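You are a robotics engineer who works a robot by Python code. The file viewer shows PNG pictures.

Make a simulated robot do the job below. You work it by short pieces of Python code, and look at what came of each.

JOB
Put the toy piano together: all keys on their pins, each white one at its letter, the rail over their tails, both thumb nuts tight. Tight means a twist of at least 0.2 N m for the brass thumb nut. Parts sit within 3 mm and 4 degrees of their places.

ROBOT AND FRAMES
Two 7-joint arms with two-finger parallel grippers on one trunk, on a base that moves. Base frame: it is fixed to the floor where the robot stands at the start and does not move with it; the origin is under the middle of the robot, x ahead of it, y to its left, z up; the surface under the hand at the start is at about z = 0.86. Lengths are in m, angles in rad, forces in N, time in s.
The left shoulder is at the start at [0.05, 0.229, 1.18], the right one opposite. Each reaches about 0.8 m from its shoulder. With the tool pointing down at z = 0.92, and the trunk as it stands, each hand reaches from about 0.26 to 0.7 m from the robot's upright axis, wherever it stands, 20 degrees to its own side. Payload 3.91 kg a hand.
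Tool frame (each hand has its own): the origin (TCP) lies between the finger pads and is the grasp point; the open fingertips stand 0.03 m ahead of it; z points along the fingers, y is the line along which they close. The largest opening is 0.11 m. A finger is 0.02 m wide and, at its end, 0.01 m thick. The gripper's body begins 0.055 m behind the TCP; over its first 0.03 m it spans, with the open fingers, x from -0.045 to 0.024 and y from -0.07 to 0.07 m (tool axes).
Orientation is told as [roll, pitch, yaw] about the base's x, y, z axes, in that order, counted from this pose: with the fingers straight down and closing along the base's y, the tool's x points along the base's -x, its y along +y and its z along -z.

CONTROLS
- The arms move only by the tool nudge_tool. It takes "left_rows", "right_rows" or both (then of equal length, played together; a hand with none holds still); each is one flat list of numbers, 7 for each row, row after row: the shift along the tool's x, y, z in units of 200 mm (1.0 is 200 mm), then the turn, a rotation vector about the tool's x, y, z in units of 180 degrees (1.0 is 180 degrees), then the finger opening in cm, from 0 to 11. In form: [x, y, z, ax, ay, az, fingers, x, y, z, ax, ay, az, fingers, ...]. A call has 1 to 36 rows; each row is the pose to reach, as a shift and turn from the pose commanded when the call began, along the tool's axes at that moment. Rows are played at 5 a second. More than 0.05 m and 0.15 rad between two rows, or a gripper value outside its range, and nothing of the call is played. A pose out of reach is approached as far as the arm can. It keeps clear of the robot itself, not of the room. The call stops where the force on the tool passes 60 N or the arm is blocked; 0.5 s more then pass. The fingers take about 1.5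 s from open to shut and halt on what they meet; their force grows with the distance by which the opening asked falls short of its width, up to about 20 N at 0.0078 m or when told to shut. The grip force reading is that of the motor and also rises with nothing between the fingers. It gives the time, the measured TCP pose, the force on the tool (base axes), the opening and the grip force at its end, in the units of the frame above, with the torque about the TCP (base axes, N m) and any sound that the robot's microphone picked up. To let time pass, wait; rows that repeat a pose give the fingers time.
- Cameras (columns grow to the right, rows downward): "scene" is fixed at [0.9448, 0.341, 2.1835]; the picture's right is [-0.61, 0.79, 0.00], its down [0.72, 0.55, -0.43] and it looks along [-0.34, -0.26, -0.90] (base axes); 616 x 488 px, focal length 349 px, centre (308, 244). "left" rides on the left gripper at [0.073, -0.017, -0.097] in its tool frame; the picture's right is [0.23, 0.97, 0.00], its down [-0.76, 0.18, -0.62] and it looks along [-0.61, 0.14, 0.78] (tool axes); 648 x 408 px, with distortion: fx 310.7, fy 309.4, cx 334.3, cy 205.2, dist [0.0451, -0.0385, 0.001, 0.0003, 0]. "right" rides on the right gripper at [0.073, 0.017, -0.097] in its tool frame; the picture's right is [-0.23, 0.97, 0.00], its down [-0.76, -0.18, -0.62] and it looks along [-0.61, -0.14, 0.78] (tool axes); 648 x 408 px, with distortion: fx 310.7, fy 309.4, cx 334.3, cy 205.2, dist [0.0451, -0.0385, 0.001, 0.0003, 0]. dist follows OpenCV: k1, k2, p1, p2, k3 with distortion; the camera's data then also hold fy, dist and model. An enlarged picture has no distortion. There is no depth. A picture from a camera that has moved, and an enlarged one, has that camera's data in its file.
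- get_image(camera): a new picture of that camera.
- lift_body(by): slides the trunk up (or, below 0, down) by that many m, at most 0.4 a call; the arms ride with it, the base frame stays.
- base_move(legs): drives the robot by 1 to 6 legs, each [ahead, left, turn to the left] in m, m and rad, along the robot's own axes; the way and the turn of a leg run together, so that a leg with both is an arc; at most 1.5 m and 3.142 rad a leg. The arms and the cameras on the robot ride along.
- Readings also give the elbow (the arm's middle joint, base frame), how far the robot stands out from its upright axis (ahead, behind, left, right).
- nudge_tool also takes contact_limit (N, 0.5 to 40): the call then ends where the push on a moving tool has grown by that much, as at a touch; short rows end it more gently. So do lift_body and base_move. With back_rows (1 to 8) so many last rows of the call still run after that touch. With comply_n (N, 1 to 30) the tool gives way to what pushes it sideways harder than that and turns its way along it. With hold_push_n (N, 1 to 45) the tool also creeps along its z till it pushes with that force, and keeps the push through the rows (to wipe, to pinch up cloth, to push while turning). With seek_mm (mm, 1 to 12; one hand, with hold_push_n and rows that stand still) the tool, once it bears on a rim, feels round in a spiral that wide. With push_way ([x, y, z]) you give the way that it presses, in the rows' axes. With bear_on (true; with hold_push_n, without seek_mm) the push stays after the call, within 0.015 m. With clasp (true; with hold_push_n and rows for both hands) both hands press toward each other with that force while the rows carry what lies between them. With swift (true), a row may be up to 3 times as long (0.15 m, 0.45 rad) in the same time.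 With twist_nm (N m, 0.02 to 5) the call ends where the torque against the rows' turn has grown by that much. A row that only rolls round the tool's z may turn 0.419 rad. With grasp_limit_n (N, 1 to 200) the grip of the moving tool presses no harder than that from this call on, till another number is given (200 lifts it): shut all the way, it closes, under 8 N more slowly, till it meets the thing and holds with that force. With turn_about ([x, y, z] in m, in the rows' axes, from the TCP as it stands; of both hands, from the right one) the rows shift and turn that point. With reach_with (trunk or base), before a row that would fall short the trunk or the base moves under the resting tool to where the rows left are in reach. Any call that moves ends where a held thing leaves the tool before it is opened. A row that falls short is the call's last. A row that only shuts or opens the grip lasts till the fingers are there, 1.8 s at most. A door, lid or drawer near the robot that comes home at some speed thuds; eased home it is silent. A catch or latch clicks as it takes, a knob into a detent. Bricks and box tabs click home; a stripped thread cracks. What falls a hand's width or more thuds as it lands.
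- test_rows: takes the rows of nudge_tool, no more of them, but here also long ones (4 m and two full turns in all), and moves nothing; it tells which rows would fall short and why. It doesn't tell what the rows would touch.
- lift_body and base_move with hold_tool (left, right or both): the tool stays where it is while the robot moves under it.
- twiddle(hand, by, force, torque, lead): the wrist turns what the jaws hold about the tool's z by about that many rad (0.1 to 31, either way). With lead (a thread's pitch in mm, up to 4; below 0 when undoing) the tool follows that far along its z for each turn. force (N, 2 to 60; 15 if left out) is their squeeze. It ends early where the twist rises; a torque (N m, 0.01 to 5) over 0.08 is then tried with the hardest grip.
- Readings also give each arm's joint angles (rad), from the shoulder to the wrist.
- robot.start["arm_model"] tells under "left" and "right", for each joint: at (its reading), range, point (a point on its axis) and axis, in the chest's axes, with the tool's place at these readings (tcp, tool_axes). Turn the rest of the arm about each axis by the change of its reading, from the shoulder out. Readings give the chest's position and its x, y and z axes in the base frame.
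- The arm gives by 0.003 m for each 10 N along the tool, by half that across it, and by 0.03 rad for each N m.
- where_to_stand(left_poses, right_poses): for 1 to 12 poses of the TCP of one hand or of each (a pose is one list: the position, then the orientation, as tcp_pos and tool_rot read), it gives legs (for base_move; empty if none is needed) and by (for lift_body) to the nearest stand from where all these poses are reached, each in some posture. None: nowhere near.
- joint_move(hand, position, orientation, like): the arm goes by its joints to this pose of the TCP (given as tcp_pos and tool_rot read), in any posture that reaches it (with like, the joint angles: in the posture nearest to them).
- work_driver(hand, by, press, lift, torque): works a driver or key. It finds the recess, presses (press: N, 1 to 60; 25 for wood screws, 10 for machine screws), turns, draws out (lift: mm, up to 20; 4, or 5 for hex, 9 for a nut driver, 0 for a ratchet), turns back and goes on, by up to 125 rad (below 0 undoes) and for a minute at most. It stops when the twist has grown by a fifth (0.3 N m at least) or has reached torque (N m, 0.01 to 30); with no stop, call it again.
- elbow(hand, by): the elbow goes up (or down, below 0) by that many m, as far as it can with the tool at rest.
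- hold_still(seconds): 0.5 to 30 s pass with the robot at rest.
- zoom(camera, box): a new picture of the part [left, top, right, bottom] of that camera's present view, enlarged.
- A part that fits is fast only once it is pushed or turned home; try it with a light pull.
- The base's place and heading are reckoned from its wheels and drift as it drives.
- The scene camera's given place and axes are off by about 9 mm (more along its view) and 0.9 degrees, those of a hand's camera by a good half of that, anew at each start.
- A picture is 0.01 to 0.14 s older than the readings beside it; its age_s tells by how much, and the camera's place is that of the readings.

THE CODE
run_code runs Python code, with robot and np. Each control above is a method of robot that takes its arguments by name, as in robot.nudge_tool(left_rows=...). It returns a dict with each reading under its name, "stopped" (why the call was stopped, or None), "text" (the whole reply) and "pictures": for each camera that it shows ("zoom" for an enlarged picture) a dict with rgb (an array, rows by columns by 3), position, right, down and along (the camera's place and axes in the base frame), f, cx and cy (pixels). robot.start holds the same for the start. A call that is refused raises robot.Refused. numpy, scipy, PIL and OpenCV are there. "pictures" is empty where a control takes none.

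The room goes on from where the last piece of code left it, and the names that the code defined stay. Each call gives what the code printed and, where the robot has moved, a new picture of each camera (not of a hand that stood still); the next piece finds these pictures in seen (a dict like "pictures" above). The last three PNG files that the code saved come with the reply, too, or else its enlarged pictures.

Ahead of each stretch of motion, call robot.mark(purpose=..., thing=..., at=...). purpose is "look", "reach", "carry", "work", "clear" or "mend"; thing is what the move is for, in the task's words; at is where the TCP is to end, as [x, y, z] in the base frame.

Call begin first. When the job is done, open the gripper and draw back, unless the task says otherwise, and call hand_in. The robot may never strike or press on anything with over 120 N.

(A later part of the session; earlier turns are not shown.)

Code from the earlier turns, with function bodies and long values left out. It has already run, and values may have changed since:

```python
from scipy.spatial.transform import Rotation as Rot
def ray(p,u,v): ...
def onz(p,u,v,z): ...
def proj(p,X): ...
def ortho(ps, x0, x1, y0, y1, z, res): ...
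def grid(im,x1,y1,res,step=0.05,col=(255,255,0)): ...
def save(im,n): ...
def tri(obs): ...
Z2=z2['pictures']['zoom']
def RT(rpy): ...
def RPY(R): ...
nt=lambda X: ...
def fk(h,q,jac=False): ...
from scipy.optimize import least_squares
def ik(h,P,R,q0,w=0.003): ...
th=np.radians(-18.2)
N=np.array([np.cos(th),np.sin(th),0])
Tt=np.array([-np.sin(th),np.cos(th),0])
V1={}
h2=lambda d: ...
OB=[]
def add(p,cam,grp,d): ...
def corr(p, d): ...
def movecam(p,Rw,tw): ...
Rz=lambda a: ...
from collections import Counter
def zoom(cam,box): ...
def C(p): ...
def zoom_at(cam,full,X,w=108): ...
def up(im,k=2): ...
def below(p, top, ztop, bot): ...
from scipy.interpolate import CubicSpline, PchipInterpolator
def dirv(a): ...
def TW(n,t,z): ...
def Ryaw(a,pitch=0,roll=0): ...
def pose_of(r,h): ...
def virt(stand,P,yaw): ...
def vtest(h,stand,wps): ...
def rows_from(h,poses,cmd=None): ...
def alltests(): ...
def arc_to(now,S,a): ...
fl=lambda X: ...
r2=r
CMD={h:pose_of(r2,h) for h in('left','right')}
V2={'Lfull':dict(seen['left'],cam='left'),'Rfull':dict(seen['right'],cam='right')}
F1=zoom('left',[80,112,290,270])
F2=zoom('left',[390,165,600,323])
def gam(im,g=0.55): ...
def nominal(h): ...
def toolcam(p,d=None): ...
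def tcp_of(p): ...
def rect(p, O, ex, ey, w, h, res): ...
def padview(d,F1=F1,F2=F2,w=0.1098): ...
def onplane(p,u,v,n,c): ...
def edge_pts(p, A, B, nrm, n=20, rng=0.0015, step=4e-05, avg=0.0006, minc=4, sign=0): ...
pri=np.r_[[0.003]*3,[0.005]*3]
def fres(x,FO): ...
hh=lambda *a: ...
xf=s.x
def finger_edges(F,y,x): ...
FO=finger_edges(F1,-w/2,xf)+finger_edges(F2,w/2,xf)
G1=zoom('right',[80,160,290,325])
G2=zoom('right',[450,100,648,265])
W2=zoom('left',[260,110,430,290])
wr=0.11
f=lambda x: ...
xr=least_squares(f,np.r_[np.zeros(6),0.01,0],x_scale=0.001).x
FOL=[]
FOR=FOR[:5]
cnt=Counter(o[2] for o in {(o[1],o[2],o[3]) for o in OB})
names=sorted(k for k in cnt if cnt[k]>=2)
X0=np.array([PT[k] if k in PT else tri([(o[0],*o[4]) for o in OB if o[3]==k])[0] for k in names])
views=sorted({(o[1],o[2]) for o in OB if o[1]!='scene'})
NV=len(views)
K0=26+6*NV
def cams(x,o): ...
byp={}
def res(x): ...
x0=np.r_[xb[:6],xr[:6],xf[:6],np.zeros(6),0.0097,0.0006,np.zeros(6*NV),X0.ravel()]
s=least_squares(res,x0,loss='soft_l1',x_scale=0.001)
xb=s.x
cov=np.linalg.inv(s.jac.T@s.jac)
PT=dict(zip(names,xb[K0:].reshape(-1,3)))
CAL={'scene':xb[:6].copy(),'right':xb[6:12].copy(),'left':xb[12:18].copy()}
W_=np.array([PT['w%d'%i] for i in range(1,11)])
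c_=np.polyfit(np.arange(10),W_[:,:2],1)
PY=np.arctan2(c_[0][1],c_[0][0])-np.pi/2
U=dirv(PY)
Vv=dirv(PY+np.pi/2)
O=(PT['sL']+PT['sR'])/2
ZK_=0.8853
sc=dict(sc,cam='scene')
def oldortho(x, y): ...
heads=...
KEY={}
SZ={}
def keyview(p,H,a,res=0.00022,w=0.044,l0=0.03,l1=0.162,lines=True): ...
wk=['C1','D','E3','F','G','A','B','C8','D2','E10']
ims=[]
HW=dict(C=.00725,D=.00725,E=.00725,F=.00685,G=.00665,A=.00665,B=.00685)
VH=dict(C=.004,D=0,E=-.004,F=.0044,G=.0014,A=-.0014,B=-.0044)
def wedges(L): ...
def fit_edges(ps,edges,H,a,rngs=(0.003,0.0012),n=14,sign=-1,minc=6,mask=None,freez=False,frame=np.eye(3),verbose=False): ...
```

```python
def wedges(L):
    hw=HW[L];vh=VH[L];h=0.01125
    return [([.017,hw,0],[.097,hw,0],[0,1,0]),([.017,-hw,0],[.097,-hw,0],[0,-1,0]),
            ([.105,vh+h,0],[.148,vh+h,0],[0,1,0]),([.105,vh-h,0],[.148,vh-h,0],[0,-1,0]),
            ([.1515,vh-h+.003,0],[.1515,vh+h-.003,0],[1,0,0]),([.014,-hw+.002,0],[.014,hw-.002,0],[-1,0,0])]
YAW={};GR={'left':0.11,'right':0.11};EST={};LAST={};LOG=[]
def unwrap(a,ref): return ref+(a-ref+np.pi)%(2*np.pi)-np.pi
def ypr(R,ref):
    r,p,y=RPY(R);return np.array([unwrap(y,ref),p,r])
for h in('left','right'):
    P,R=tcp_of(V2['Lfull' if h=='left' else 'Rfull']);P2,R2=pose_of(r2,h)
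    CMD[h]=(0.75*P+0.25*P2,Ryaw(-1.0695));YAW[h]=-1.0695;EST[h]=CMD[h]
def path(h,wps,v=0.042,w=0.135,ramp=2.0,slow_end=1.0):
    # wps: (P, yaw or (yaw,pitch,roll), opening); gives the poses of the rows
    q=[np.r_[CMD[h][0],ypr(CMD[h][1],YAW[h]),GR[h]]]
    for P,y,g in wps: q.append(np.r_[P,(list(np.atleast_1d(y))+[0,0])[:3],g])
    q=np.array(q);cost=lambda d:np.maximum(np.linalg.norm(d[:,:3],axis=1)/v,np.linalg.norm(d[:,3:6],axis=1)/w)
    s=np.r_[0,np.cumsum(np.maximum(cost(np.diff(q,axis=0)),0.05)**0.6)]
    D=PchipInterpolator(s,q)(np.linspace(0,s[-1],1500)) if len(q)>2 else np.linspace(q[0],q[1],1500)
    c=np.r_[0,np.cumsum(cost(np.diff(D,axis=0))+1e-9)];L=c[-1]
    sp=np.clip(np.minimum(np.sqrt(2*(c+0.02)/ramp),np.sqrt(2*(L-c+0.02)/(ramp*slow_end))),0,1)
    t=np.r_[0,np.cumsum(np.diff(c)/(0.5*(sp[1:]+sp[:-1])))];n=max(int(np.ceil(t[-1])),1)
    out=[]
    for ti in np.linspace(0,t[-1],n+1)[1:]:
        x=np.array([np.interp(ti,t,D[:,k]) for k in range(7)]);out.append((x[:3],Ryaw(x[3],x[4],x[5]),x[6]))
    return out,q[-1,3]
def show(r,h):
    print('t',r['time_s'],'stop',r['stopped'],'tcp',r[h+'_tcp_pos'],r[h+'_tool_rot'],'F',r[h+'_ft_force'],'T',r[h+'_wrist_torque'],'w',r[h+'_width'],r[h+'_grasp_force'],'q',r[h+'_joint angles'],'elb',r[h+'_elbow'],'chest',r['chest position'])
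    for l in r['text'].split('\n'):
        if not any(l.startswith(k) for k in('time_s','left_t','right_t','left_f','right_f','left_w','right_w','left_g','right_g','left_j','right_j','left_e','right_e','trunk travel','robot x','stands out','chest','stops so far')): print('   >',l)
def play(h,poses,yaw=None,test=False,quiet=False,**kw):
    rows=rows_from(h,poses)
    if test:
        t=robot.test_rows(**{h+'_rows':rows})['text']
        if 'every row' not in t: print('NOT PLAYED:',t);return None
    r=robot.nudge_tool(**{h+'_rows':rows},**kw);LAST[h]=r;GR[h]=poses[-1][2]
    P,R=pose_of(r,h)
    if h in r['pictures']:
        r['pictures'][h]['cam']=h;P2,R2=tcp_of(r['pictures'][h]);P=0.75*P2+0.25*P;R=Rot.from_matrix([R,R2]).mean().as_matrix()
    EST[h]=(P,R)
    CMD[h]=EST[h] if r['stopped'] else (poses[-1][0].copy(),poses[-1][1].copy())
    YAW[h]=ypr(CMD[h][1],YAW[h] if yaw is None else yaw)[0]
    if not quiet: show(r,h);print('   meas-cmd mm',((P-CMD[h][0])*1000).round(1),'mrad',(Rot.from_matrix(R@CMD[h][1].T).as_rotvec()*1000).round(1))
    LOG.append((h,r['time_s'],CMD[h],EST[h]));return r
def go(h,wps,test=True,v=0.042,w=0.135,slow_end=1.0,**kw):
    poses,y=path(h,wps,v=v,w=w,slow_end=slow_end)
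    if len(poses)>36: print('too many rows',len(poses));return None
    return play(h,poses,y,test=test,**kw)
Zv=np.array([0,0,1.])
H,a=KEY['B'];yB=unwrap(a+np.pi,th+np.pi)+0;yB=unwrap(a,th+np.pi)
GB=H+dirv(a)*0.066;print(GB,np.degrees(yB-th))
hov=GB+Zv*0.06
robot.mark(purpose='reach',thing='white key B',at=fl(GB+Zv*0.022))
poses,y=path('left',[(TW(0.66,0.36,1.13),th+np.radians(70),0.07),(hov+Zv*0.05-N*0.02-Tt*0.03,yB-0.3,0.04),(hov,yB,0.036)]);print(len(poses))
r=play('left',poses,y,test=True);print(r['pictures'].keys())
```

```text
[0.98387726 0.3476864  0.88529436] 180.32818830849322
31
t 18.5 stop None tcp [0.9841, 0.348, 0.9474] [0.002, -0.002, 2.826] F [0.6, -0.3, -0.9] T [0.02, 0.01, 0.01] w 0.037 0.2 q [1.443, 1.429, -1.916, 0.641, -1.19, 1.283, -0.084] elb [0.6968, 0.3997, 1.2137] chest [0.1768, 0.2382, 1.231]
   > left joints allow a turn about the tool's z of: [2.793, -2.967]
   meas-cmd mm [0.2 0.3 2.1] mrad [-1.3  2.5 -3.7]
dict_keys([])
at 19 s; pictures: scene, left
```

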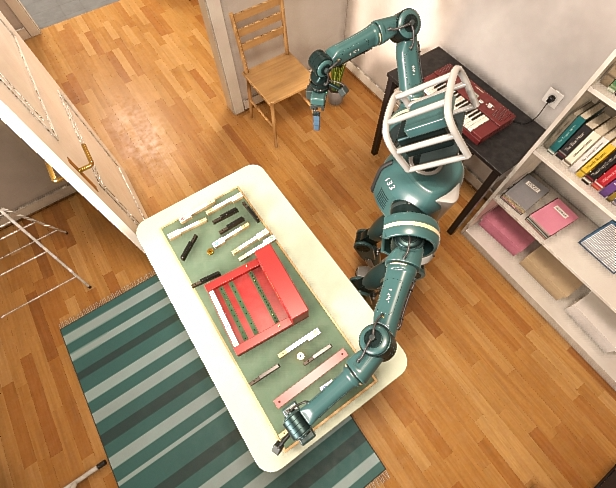

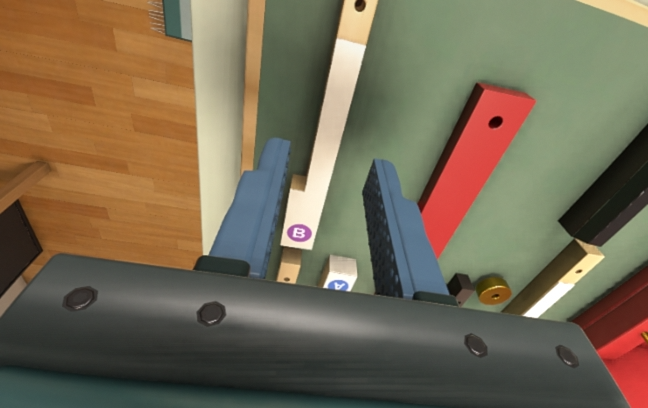

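```python
def snap(h):
    p=robot.get_image(camera=h)['pictures'][h];p['cam']=h
    P2,R2=tcp_of(p);P,R=pose_of(LAST[h],h) if h in LAST else (P2,R2)
    EST[h]=(0.75*P2+0.25*P,Rot.from_matrix([R,R2]).mean().as_matrix())
    if h in LAST and LAST[h]['stopped']: CMD[h]=EST[h]
    return p
f3=snap('left');print((tcp_of(f3)[0]-CMD['left'][0])*1000,Rot.from_matrix(tcp_of(f3)[1]@CMD['left'][1].T).as_rotvec()*1000)
B1=zoom('left',[240,0,460,138]);B2=zoom('left',[220,125,470,295]);B3=zoom('left',[420,70,648,330])
save(up(B1['rgb']),'a.png');save(up(gam(B2['rgb'],0.7)),'b.png');save(up(B3['rgb']),'c.png')
H,a=KEY['B']
for fz in(False,True):
    H2,a2=fit_edges([C(B1),C(B2)],wedges('B'),H,a,verbose=True,freez=fz,rngs=(0.004,0.002,0.001));print((H2-H)*1000,np.degrees(a2-a))
```

```text
[0.80769761 0.36129558 1.48358786] [-2.03126207  3.87546424 -0.59399177]
[(0, 8, -0.07), (1, 8, -0.1), (5, 14, 0.04), (0, 7, -0.06), (1, 7, -0.11), (2, 14, 0.02), (3, 14, 0.05), (4, 14, 0.56)] grow 0.05
[-3.19512023e+00  1.68167831e+00  2.01946531e-05] 0.1269742428413408
[(0, 8, -0.03), (1, 8, -0.05), (5, 14, -0.0), (0, 7, -0.04), (1, 7, -0.05), (2, 14, 0.03), (3, 14, 0.07), (4, 14, 0.0)] grow -0.03
[-2.88642548  1.69049047  0.92785541] 0.14451235810765412
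at 19 s; pictures: a.png, b.png, c.png
```

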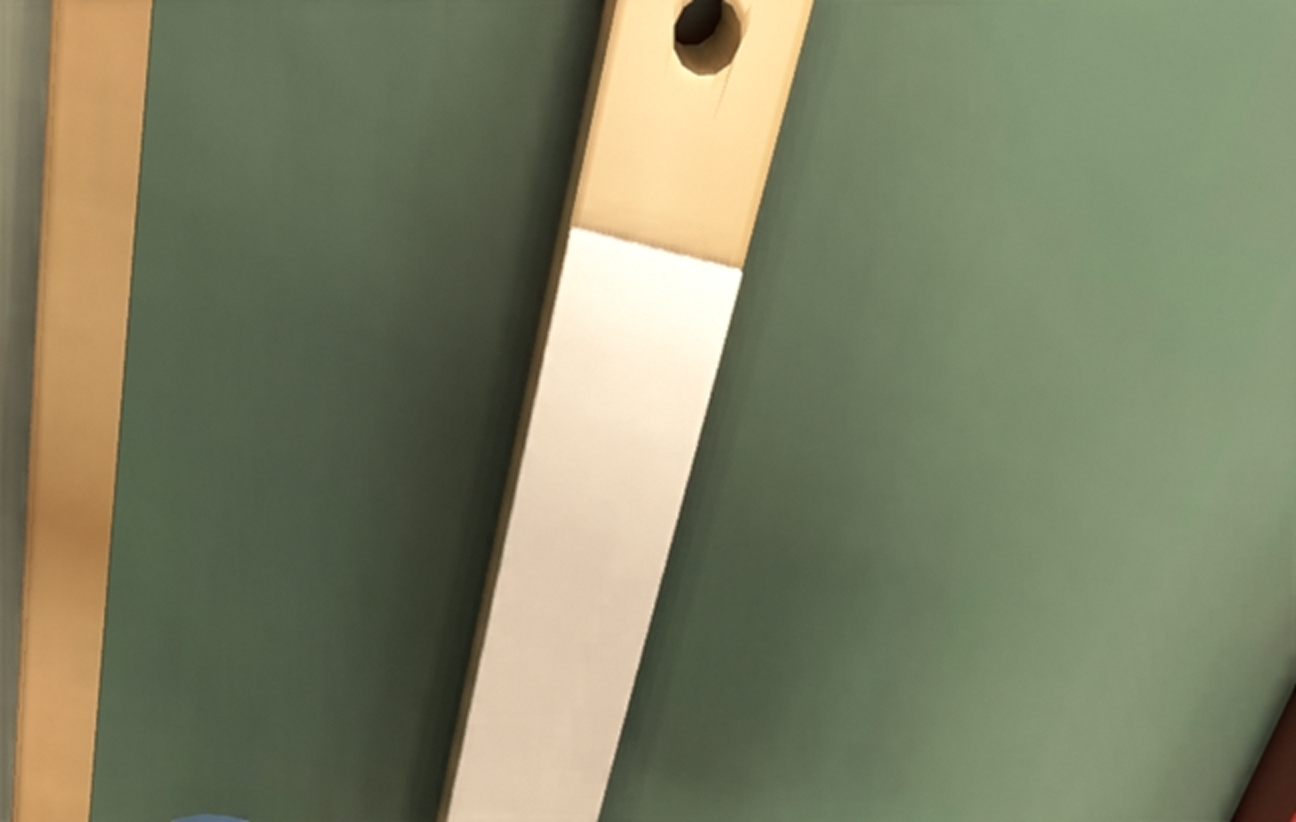

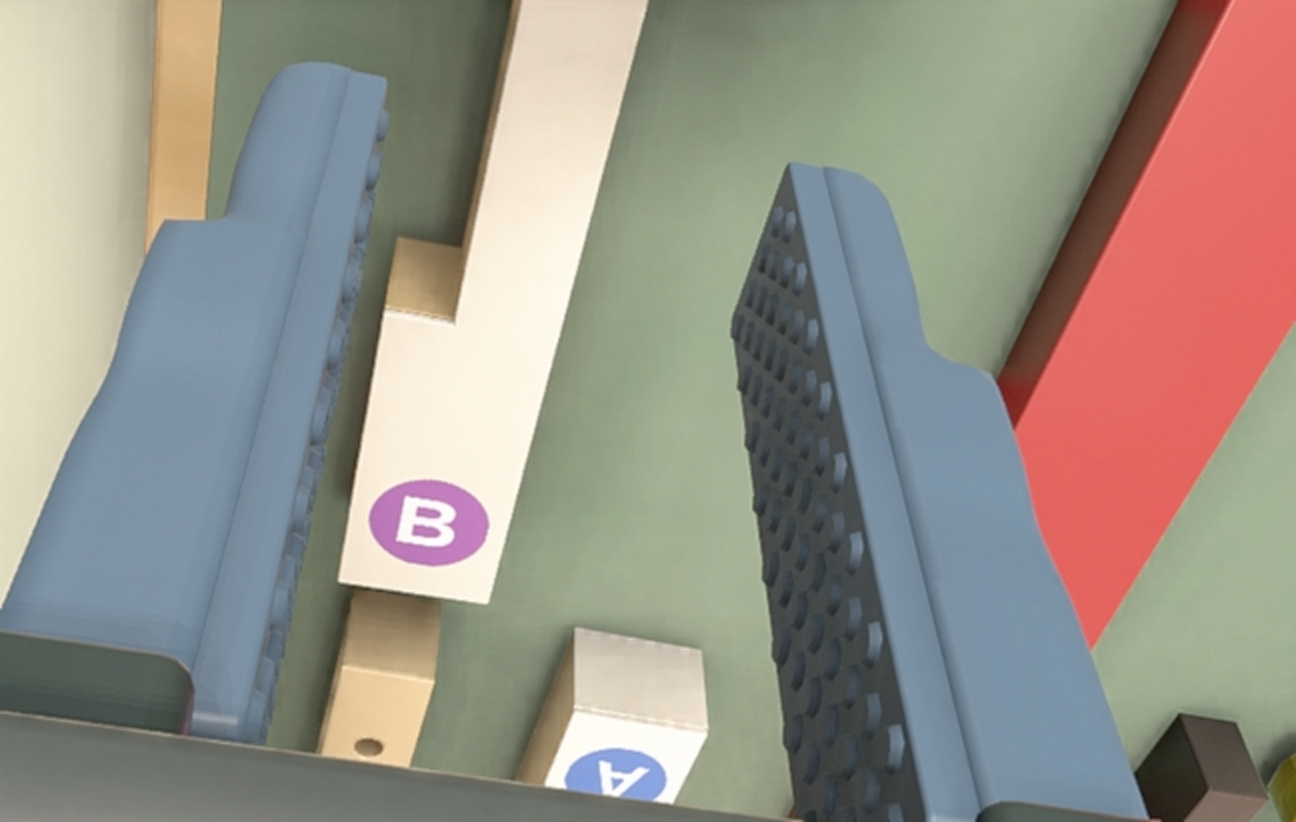

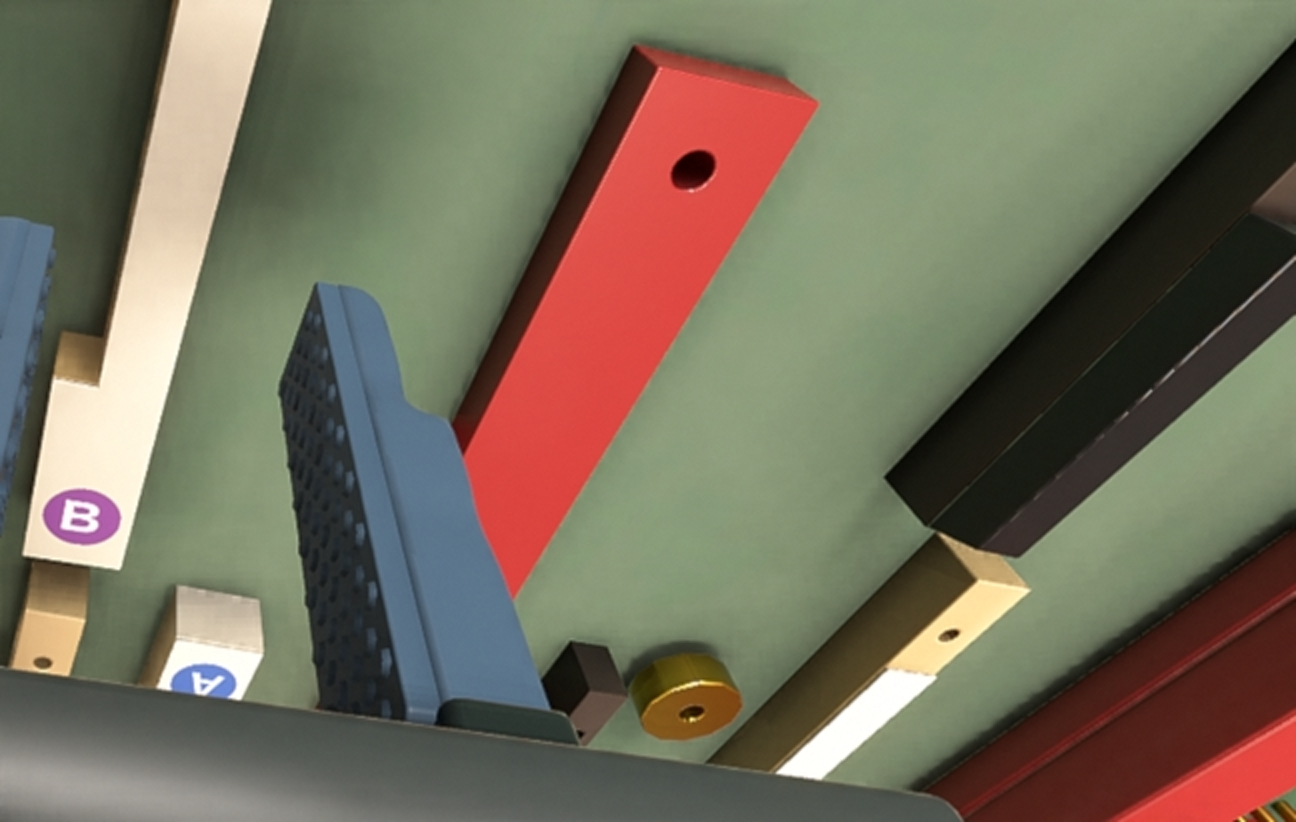

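```python
add(B1,'left',3,h2(dict(hB=(707,38))));add(B2,'left',3,h2(dict(hC8=(369,746))));add(B3,'left',3,h2(dict(railF=(693,170),nL=(691,713),hE10=(949,635),hC8=(43,662))))
FOL2=finger_edges(B2,0.037/2,np.r_[CAL['left'],xb[24:26]])
for o in FOL2: print(o[2],(fres(np.r_[CAL['left'],xb[24:26]],[o])*0.1*np.sqrt(len(o[3])/4)).round(2))
def runBA():
    global names,views,NV,K0,byp,xb,PT,CAL,s
    cnt=Counter(o[2] for o in {(o[1],o[2],o[3]) for o in OB});names=sorted(k for k in cnt if cnt[k]>=2)
    X0=np.array([PT[k] if k in PT else tri([(C(dict(o[0],cam=o[1])),*o[4]) for o in OB if o[3]==k])[0] for k in names])
    views=sorted({(o[1],o[2]) for o in OB if o[1]!='scene'});NV=len(views);K0=26+6*NV;byp={}
    for o in OB:
        if o[3] in names: byp.setdefault(id(o[0]),[o,[],[]]);byp[id(o[0])][1].append(names.index(o[3]));byp[id(o[0])][2].append(o[4])
    s=least_squares(res,np.r_[xb[:26],np.zeros(6*NV),X0.ravel()],loss='soft_l1',x_scale=0.001);xb=s.x
    print(xb[:6].round(4),'\nR',xb[6:12].round(4),'\nL',xb[12:18].round(4),'\nodo',xb[18:24].round(4),xb[24:26].round(5),np.sqrt(np.mean(s.fun**2)));print(views,'\n',xb[26:K0].reshape(-1,6).round(4))
    cov=np.linalg.inv(s.jac.T@s.jac);print(np.sqrt(np.diag(cov))[6:18].round(4),np.sqrt(np.diag(cov))[K0:K0+3])
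    PT.update(zip(names,xb[K0:].reshape(-1,3)));CAL={'scene':xb[:6].copy(),'right':xb[6:12].copy(),'left':xb[12:18].copy()}
runBA()
for k in('hB','hC8','hE10','w7','r1','r17','chLi','sL','sR'):print(k,PT[k].round(4))
im=gam(rect(toolcam(B2),[0.0097,-0.035,-0.01],[0,1,0],[0,0,1],0.07,0.045,0.00007),0.7)
for y in(-0.0285,-0.0185,0,0.0185,0.0285): im[::3,int(round((y+0.035)/7e-5))]=(255,0,0)
im[int(round(0.04/7e-5)),::3]=(255,0,0);save(im,'a.png')
```

```text
tip [0.34 0.32 0.34 0.33 0.35 0.33 0.33 0.32 0.33 0.36 0.37 0.34 0.34 0.33
 0.35 0.36 0.34 0.34 0.33 0.35 0.36 0.36 0.37 0.36 0.37 0.38 0.39 0.37
 0.36 0.36]
- [-0.27 -0.26 -0.3  -0.24 -0.51 -0.18 -0.29 -0.28 -0.53 -0.31 -0.24 -0.22
 -0.14 -0.53 -0.2  -0.23 -0.21 -0.53 -0.34 -0.23 -0.2  -0.23 -0.59 -0.21
 -0.22 -0.24 -0.5  -0.36 -0.23 -0.2 ]
+ [-0.24 -0.25 -0.22 -0.24 -0.25 -0.23 -0.26 -0.21 -0.24 -0.22 -0.24 -0.25
 -0.23 -0.29 -0.25 -0.28 -0.24 -0.28 -0.24 -0.25 -0.23 -0.29 -0.26 -0.26
 -0.26 -0.29 -0.29 -0.28 -0.28 -0.27]
[ 0.0141 -0.0027  0.0084 -0.0088 -0.0101 -0.0073] 
R [-0.0078 -0.0004  0.0024 -0.0002 -0.0034  0.0068] 
L [ 0.0018 -0.0026 -0.001  -0.0003  0.0065  0.004 ] 
odo [ 0.0012 -0.0045  0.0132  0.0017  0.0005  0.0079] [0.00982 0.00131] 0.47926879720710946
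[('left', 1), ('left', 2), ('left', 3), ('right', 0), ('right', 1), ('right', 2)] 
 [[-0.0001  0.0001  0.     -0.0004  0.0005  0.0003]
 [ 0.0001 -0.0002 -0.      0.0005 -0.0003 -0.0015]
 [ 0.0001 -0.     -0.0001 -0.0001 -0.0002  0.0003]
 [-0.     -0.      0.      0.0001 -0.0002 -0.0003]
 [ 0.0001  0.     -0.0002 -0.      0.0008  0.0002]
 [-0.0001 -0.      0.0002 -0.     -0.0013 -0.0003]]
[0.0002 0.0002 0.001  0.0011 0.0012 0.0005 0.0002 0.0002 0.001  0.0011
 0.001  0.0005] [0.00061998 0.00060748 0.00102984]
hB [1.0445 0.329  0.8865]
hC8 [0.8653 0.3926 0.8864]
hE10 [0.8543 0.1658 0.8864]
w7 [ 0.8714 -0.039   0.8988]
r1 [ 0.7    -0.1258  0.9043]
r17 [0.7826 0.0774 0.905 ]
chLi [0.9483 0.0196 0.9066]
sL [0.7918 0.0992 0.928 ]
sR [ 0.6909 -0.1481  0.9281]
at 19 s; pictures: a.png
```

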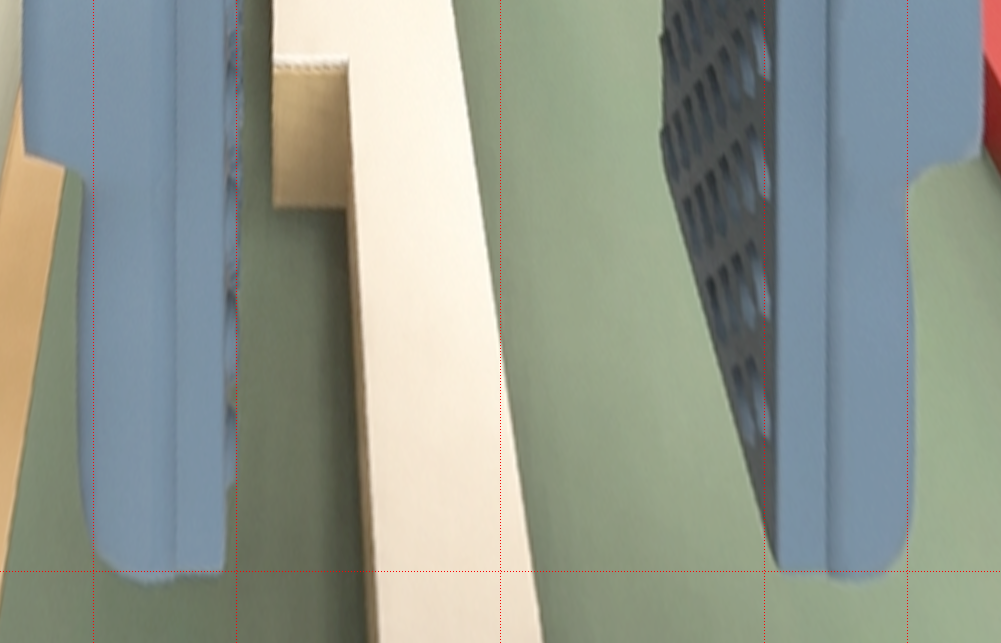

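```python
ZT=0.8864
for k in KEY: KEY[k][0]=PT['h'+k].copy();KEY[k][0][2]=ZT
def biased(h,P,yaw,pitch=0,roll=0):
    # the command that brings the measured pose to the wanted one
    dP=CMD[h][0]-EST[h][0];dR=CMD[h][1]@EST[h][1].T
    return P+dP,tuple(ypr(dR@Ryaw(yaw,pitch,roll),YAW[h]))
HELD={}
def grasp(h,k,u,g,ztop=None,pre=0.024):
    H,a=KEY[k];zt=ZT if ztop is None else ztop
    y=min((unwrap(a,YAW[h]),unwrap(a+np.pi,YAW[h])),key=lambda t:abs(t-YAW[h]))
    G=H+dirv(a)*u;G[2]=zt+0.03-g
    P,o=biased(h,G,y)
    poses,yy=path(h,[(P+Zv*(g+0.006),o,max(pre,min(GR[h],0.03))),(P,o,pre)],v=0.02)
    poses.append((poses[-1][0],poses[-1][1],0.0))
    r=play(h,poses,yy,test=True);HELD[h]=dict(k=k,u=u,g=g,head=abs(unwrap(y-a,0))<1);return r
H,a=KEY['B']
KEY['B']=list(fit_edges([C(B1),C(B2)],wedges('B'),H,a,verbose=True,rngs=(0.002,0.001)));print(KEY['B'][0]-H)
r=grasp('left','B',0.066,0.008)
f4=snap('left');print((EST['left'][0]-CMD['left'][0])*1000)
B4=zoom('left',[230,0,470,152]);B5=zoom('left',[220,100,460,252]);save(up(B4['rgb']),'a.png');save(up(B5['rgb']),'b.png')
```

```text
[(0, 8, -0.07), (1, 8, -0.1), (5, 14, 0.04), (0, 7, -0.06), (1, 7, -0.11), (2, 14, 0.03), (3, 14, 0.06), (4, 14, 0.62)] grow 0.06
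[-2.01930746e-04  3.38482663e-07  1.86548543e-08]
t 20.4 stop None tcp [0.9821, 0.3487, 0.9068] [-0.003, 0.0, 2.834] F [-0.4, -0.2, -0.6] T [-0.01, -0.02, -0.02] w 0.0 14.4 q [1.281, 1.375, -1.932, 0.588, -1.042, 1.182, -0.119] elb [0.701, 0.3835, 1.2004] chest [0.1768, 0.2383, 1.231]
   > left joints allow a turn about the tool's z of: [2.793, -3.142]
   meas-cmd mm [ 1.4 -0.1  0. ] mrad [ 1.2  2.3 -0.1]
[ 0.39076664 -0.72814711 -0.4705909 ]
at 20 s; pictures: scene, left, a.png, b.png
```

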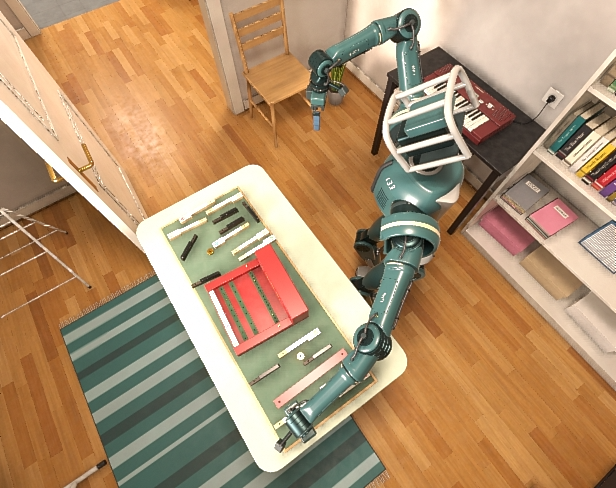

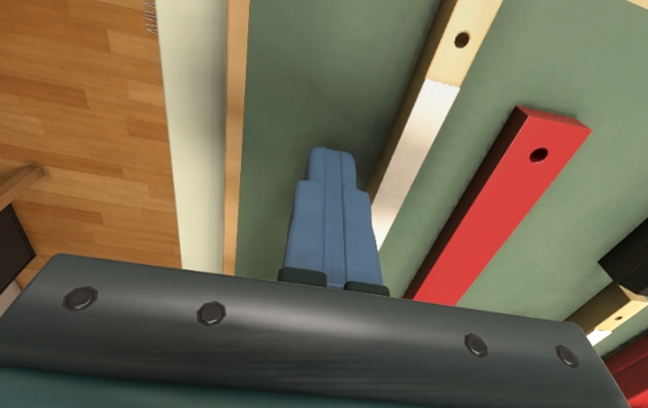

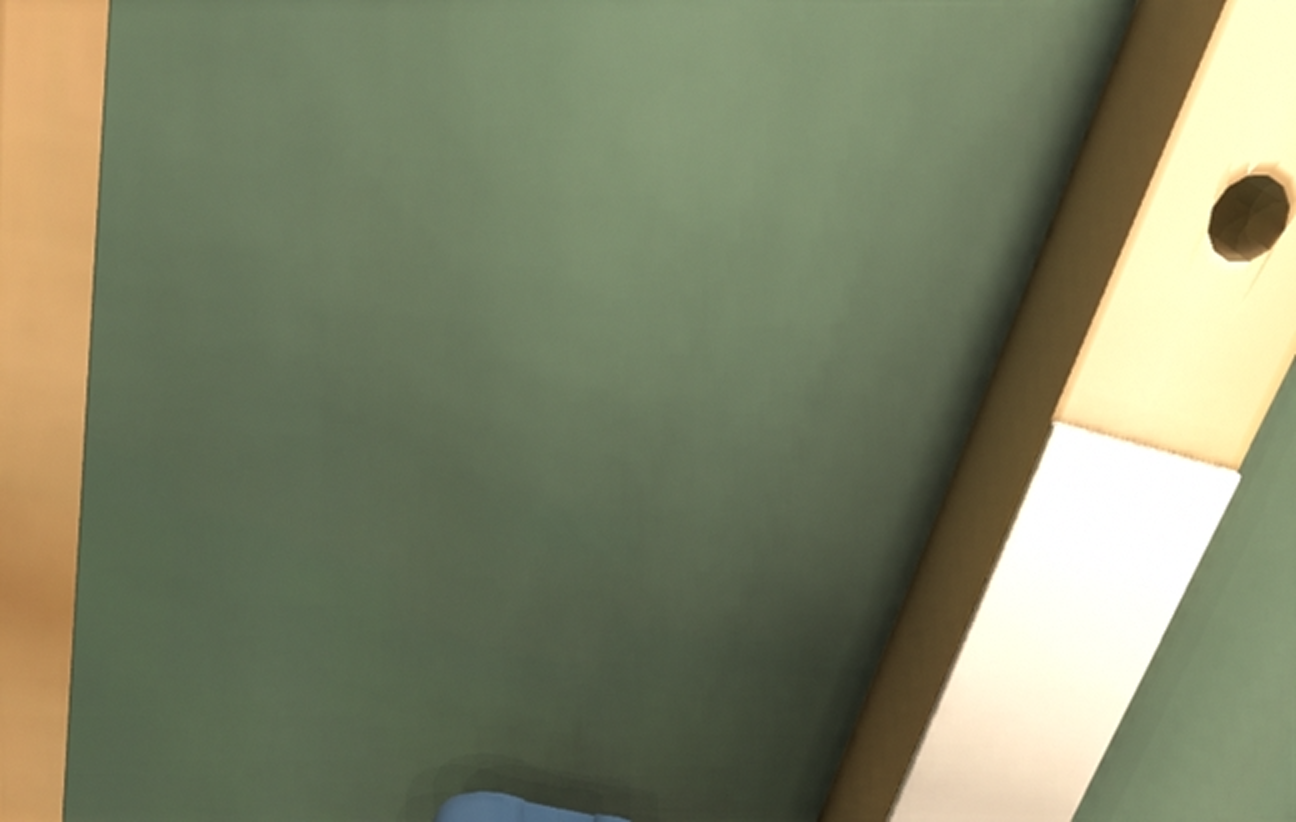

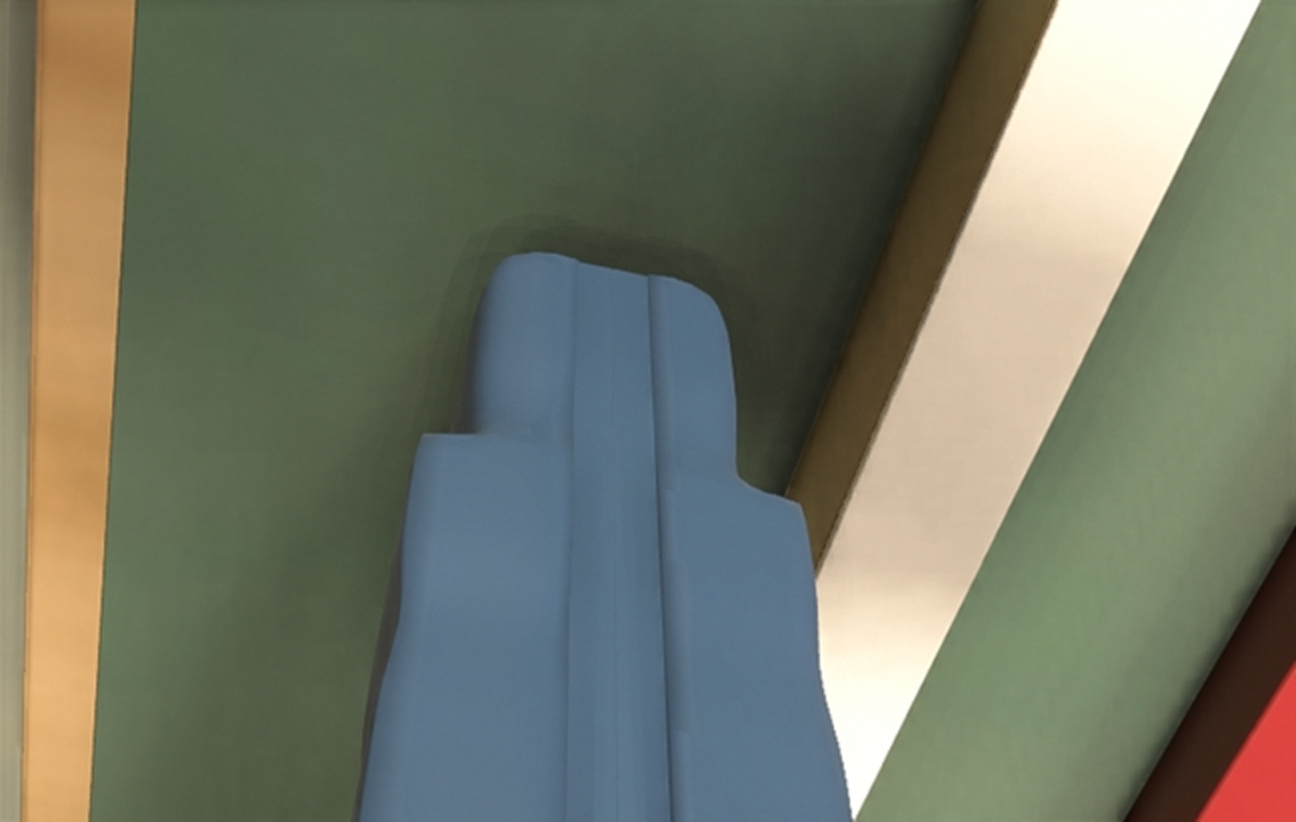

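```python
B6=zoom('left',[340,0,560,140]);B7=zoom('left',[320,120,540,260])
c=C(f4);H=onz(c,461.5,39.5,ZT);e=onz(c,397,195,ZT)-H;a=np.arctan2(e[1],e[0])
ed=wedges('B');ed=[([.017,s*HW['B'],0],[.085,s*HW['B'],0],[0,s,0]) for s in(1,-1)]+[ed[5]]
H2,a2=fit_edges([C(B6),C(B7)],ed,H,a,verbose=True,rngs=(0.003,0.001));print(H2-H,H2-KEY['B'][0],np.degrees(a2-th),nt(H2))
save(keyview(C(f4),H2,a2,w=0.12),'a.png');KEY['B']=[H2,a2]
print([(round(float(p[0][2]),4),round(p[2],4)) for p in path('left',[(CMD['left'][0]+Zv*0.024,YAW['left'],0.03),(CMD['left'][0]+Zv*0.038,YAW['left'],0.024)],v=0.02)[0]])
```

```text
[(0, 4, 0.03), (1, 5, 0.01), (2, 14, -0.0), (0, 11, -0.01), (1, 9, -0.01)] grow -0.05
[-4.49631132e-04 -4.41914785e-04 -2.14911200e-10] [-1.17486956e-02 -3.07422226e-02 -1.88697655e-08] 179.46430689622204 (0.888, 0.606)
[(0.9127, np.float64(0.0111)), (0.9258, np.float64(0.0281)), (0.9388, np.float64(0.0289)), (0.9448, np.float64(0.024))]
at 20 s; pictures: a.png
```

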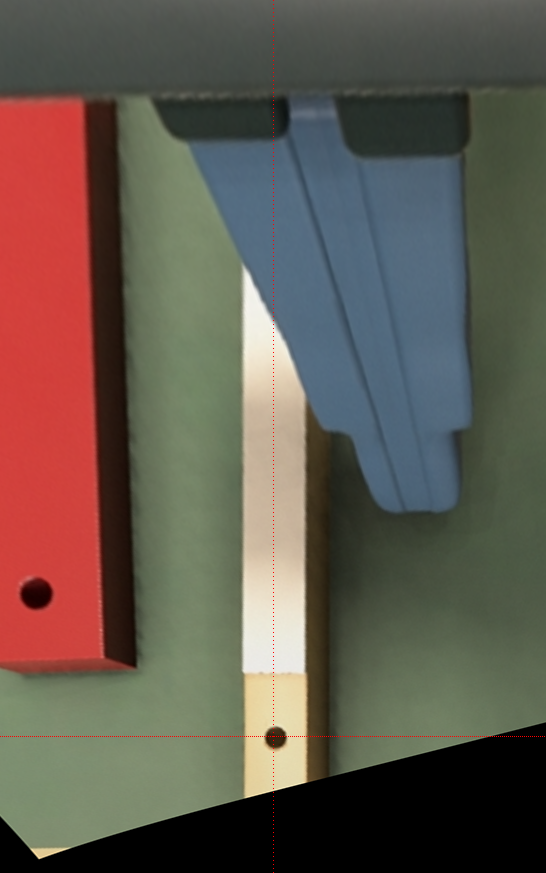

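```python
h='left';H,a=KEY['B'];y=unwrap(a,YAW[h]);G=H+dirv(a)*0.060;G[2]=ZT+0.03-0.009
P,o=biased(h,G,y);P0=CMD[h][0]
robot.mark(purpose='mend',thing='white key B',at=fl(G))
poses,yy=path(h,[(P0+Zv*0.022,YAW[h],0.018),((P0+P)/2+Zv*0.032,o,0.032),(P+Zv*0.024,o,0.032),(P,o,0.032)],v=0.013)
print([(round(float(p[0][2]),4),round(float(p[2]),4)) for p in poses])
r=play(h,poses,yy,test=True)
f5=snap(h);print((EST[h][0]-CMD[h][0])*1000)
B4=zoom('left',[230,0,470,152]);B5=zoom('left',[220,100,460,252]);save(up(B5['rgb']),'b.png')
H2,a2=fit_edges([C(B4),C(B5)],ed,H,a,verbose=True,rngs=(0.003,0.001));print((H2-H)*1000,np.degrees(a2-a),EST[h][1].T@(H2-EST[h][0]))
```

```text
[(0.9118, 0.0036), (0.9229, 0.0124), (0.9344, 0.025), (0.9393, 0.032), (0.9356, 0.032), (0.9241, 0.032), (0.9129, 0.032), (0.9079, 0.032)]
t 22.5 stop None tcp [0.9757, 0.3186, 0.9081] [-0.003, 0.003, 2.819] F [-0.1, 0.0, -0.8] T [0.01, 0.0, 0.01] w 0.0322 0.1 q [1.419, 1.375, -2.049, 0.689, -1.08, 1.161, -0.033] elb [0.7033, 0.3796, 1.2079] chest [0.1776, 0.2379, 1.2293]
   > left joints allow a turn about the tool's z of: [2.967, -2.967]
   meas-cmd mm [0.4 0.3 0.2] mrad [ 2.6 -0.3  3.7]
[0.80011528 0.25883635 0.65258669]
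[(0, 6, 0.01), (1, 6, 0.0), (2, 14, 0.0), (0, 12, -0.0), (1, 12, -0.0)] grow 0.01
[9.30111649e-01 4.10323519e-01 4.34857705e-08] 0.00919267149922311 [0.06062792 0.00066901 0.0222543 ]
at 22 s; pictures: scene, left, b.png
```

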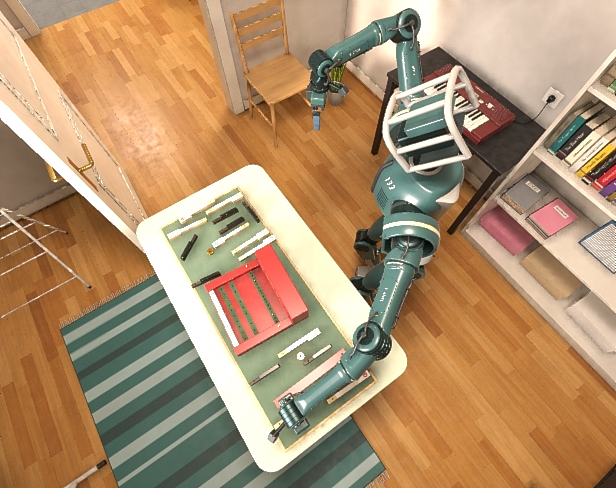

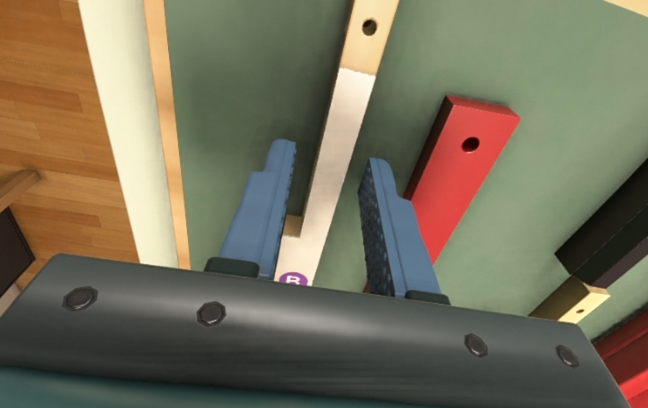

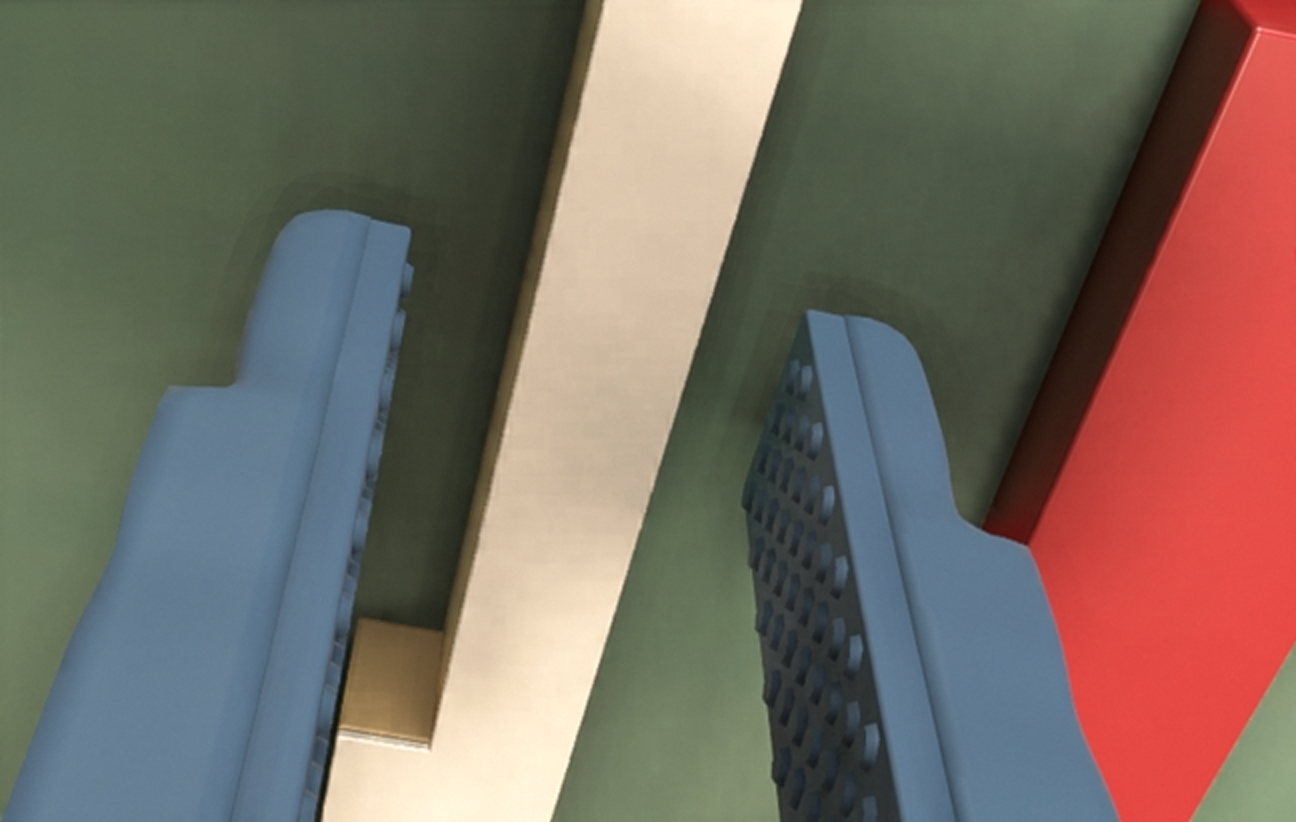

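```python
r=play(h,[(CMD[h][0],CMD[h][1],0.0)],grasp_limit_n=12)
f6=snap(h)
B4=zoom('left',[230,0,470,152]);B5=zoom('left',[220,100,460,252]);save(up(B5['rgb']),'b.png')
H2,a2=fit_edges([C(B4),C(B5)],ed,H,a,verbose=True,rngs=(0.003,0.001));print((H2-H)*1000,np.degrees(a2-a),EST[h][1].T@(H2-EST[h][0]))
```

```text
t 23.4 stop None tcp [0.9758, 0.3182, 0.9081] [-0.001, 0.002, 2.813] F [0.1, 0.4, 0.6] T [-0.02, -0.01, -0.03] w 0.0132 8.6 q [1.417, 1.374, -2.047, 0.689, -1.08, 1.161, -0.04] elb [0.7033, 0.3796, 1.2079] chest [0.1776, 0.2378, 1.2293]
   > left_mean force: [-0.06, 0.17, 0.22]
   > right_mean force: [0.02, 0.2, -0.14]
   > left joints allow a turn about the tool's z of: [2.967, -2.967]
   meas-cmd mm [ 0.5 -0.1  0.2] mrad [ 1.   1.3 -2.3]
[(0, 6, 0.02), (1, 6, 0.02), (2, 14, 0.01), (0, 12, 0.0), (1, 7, -0.0)] grow -0.01
[-2.00566321e-01  1.48110472e+00 -1.63022928e-08] -0.059945518446069206 [ 0.06007922 -0.00027444  0.02215171]
at 23 s; pictures: scene, left, b.png
```

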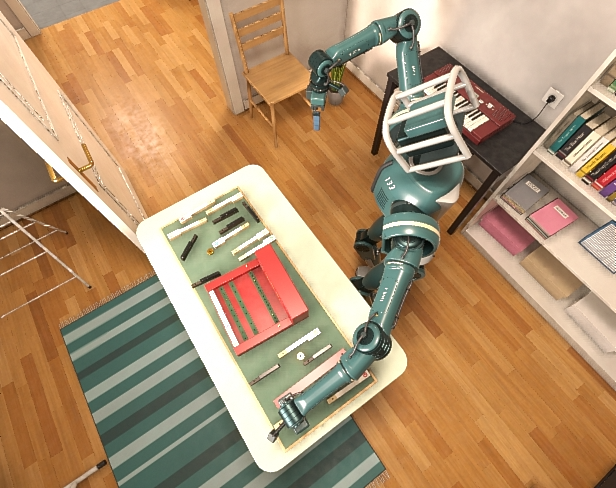

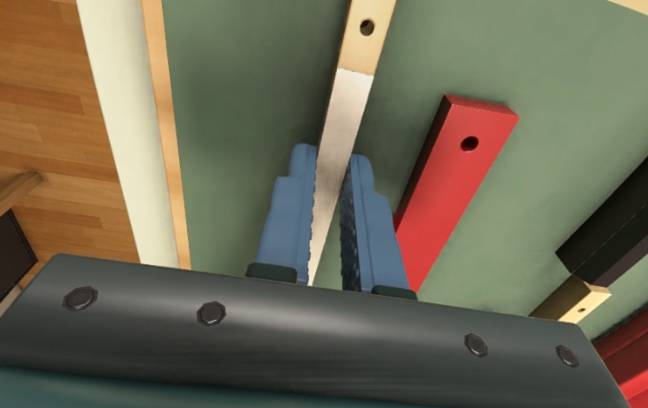

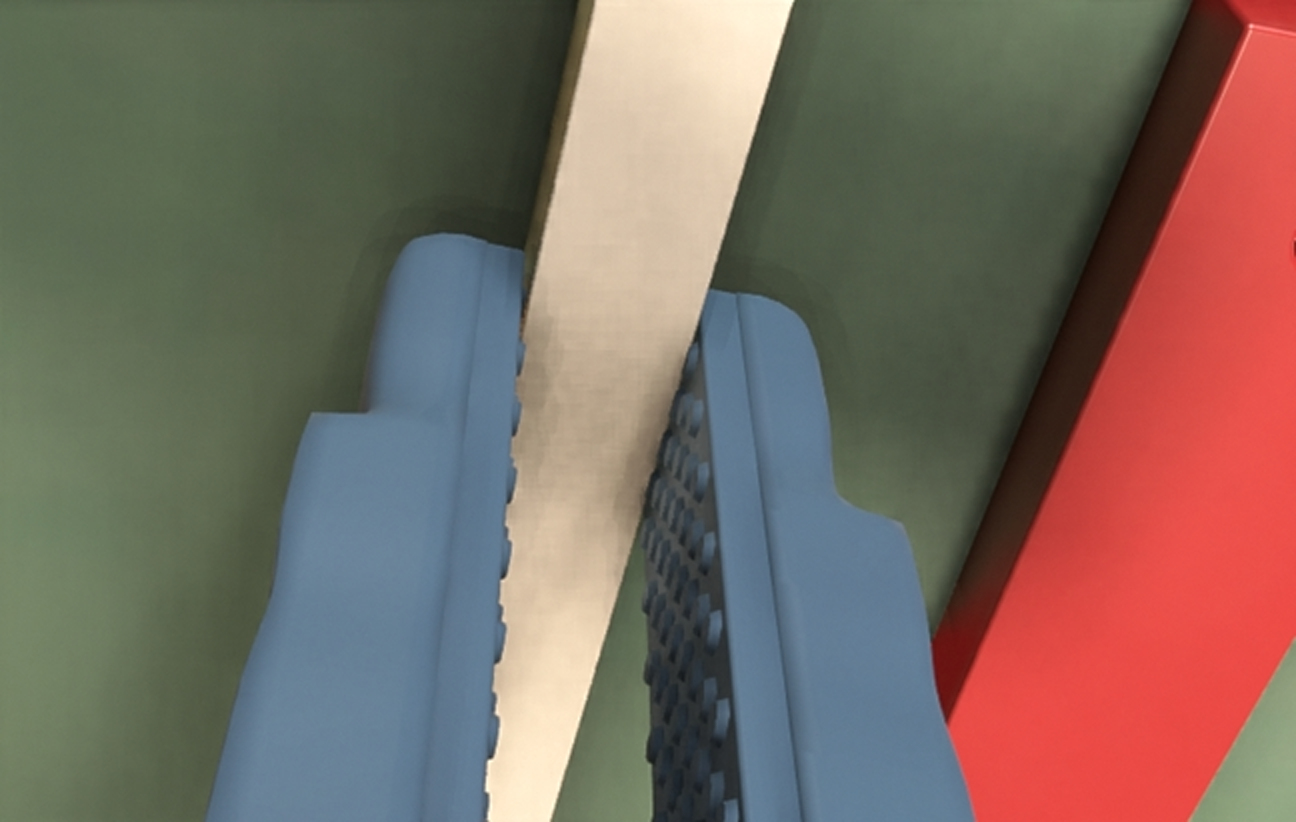

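```python
W_=np.array([PT['w%d'%i] for i in range(1,11)]);c_=np.polyfit(np.arange(10),W_[:,:2],1);PY=np.arctan2(c_[0][1],c_[0][0])-np.pi/2
O=(PT['sL']+PT['sR'])/2;O[2]=0
def PW(u,v,z): return O+dirv(PY)*u+dirv(PY+np.pi/2)*v+Zv*z
VR=dict(C1=-.10975,D2=-.08225,E3=-.05475,F4=-.03965,G5=-.01315,A6=.01315,B7=.03965,C8=.05475,D9=.08225,E10=.10975,b1=-.096,b2=-.0685,b3=-.0263,b4=0,b5=.0263,b6=.0685,b7=.096)
ZS=0.9047  # top of a seated key
def carry(h,slot,gap=0.005,zc=0.995,via=None,ztop_tool=None):
    k=HELD[h];sgn=-1 if h=='left' else 1
    y=unwrap(PY+(0 if not k['tailcam'] is False else np.pi),k['yref'])
    T=PW(k['u'],VR[slot],ZS+0.017+gap+k['zt']);P0=CMD[h][0];y0=YAW[h];dy=y-y0
    A=P0.copy();A[2]=zc-0.02;A[:2]+=0.06*(T-P0)[:2]
    Mid=(P0+T)/2;Mid[2]=zc
    Bq=T.copy();Bq[2]=zc-0.012;Bq[:2]+=0.05*(P0-T)[:2]
    wps=[(P0+Zv*0.025,y0,0),(A,y0+0.07*dy,0),(Mid if via is None else via,y0+0.5*dy,0),(Bq,y0+0.95*dy,0),(T,y,0)]
    S_=T.copy();S_[2]=ZS+k['zt'];return wps,S_
HELD[h]=dict(k='B',u=0.060,zt=0.0222,tailcam=True,yref=th)
wps,S_=carry(h,'B7',gap=0.008)
robot.mark(purpose='carry',thing='white key B',at=fl(S_))
print(len(path(h,wps)[0]))
r=go(h,wps)
f7=snap(h);print((EST[h][0]-CMD[h][0])*1000)
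P1=zoom('left',[130,0,370,152]);P2=zoom('left',[330,0,570,152]);P3=zoom('left',[360,120,620,290]);P4=zoom('left',[60,100,320,270])
save(np.vstack([np.hstack([P1['rgb'],P2['rgb']]),np.hstack([P4['rgb'],P3['rgb']])]),'a.png')
```

```text
26
t 29.2 stop None tcp [0.8106, -0.0097, 0.9514] [0.0, -0.001, -0.389] F [-0.7, 0.1, -0.7] T [-0.01, 0.0, 0.01] w 0.0128 12.0 q [1.566, 0.993, -1.869, 1.22, -1.468, 1.286, -2.248] elb [0.7066, 0.2599, 1.2231] chest [0.1761, 0.2387, 1.2299]
   > left joints allow a turn about the tool's z of: [0.698, -5.236]
   meas-cmd mm [-1.3  0.6 -0.5] mrad [-0.4 -0.9 -3.2]
[ 5.28477089e-04  1.15810848e+00 -2.66911443e-01]
at 29 s; pictures: scene, left, a.png
```

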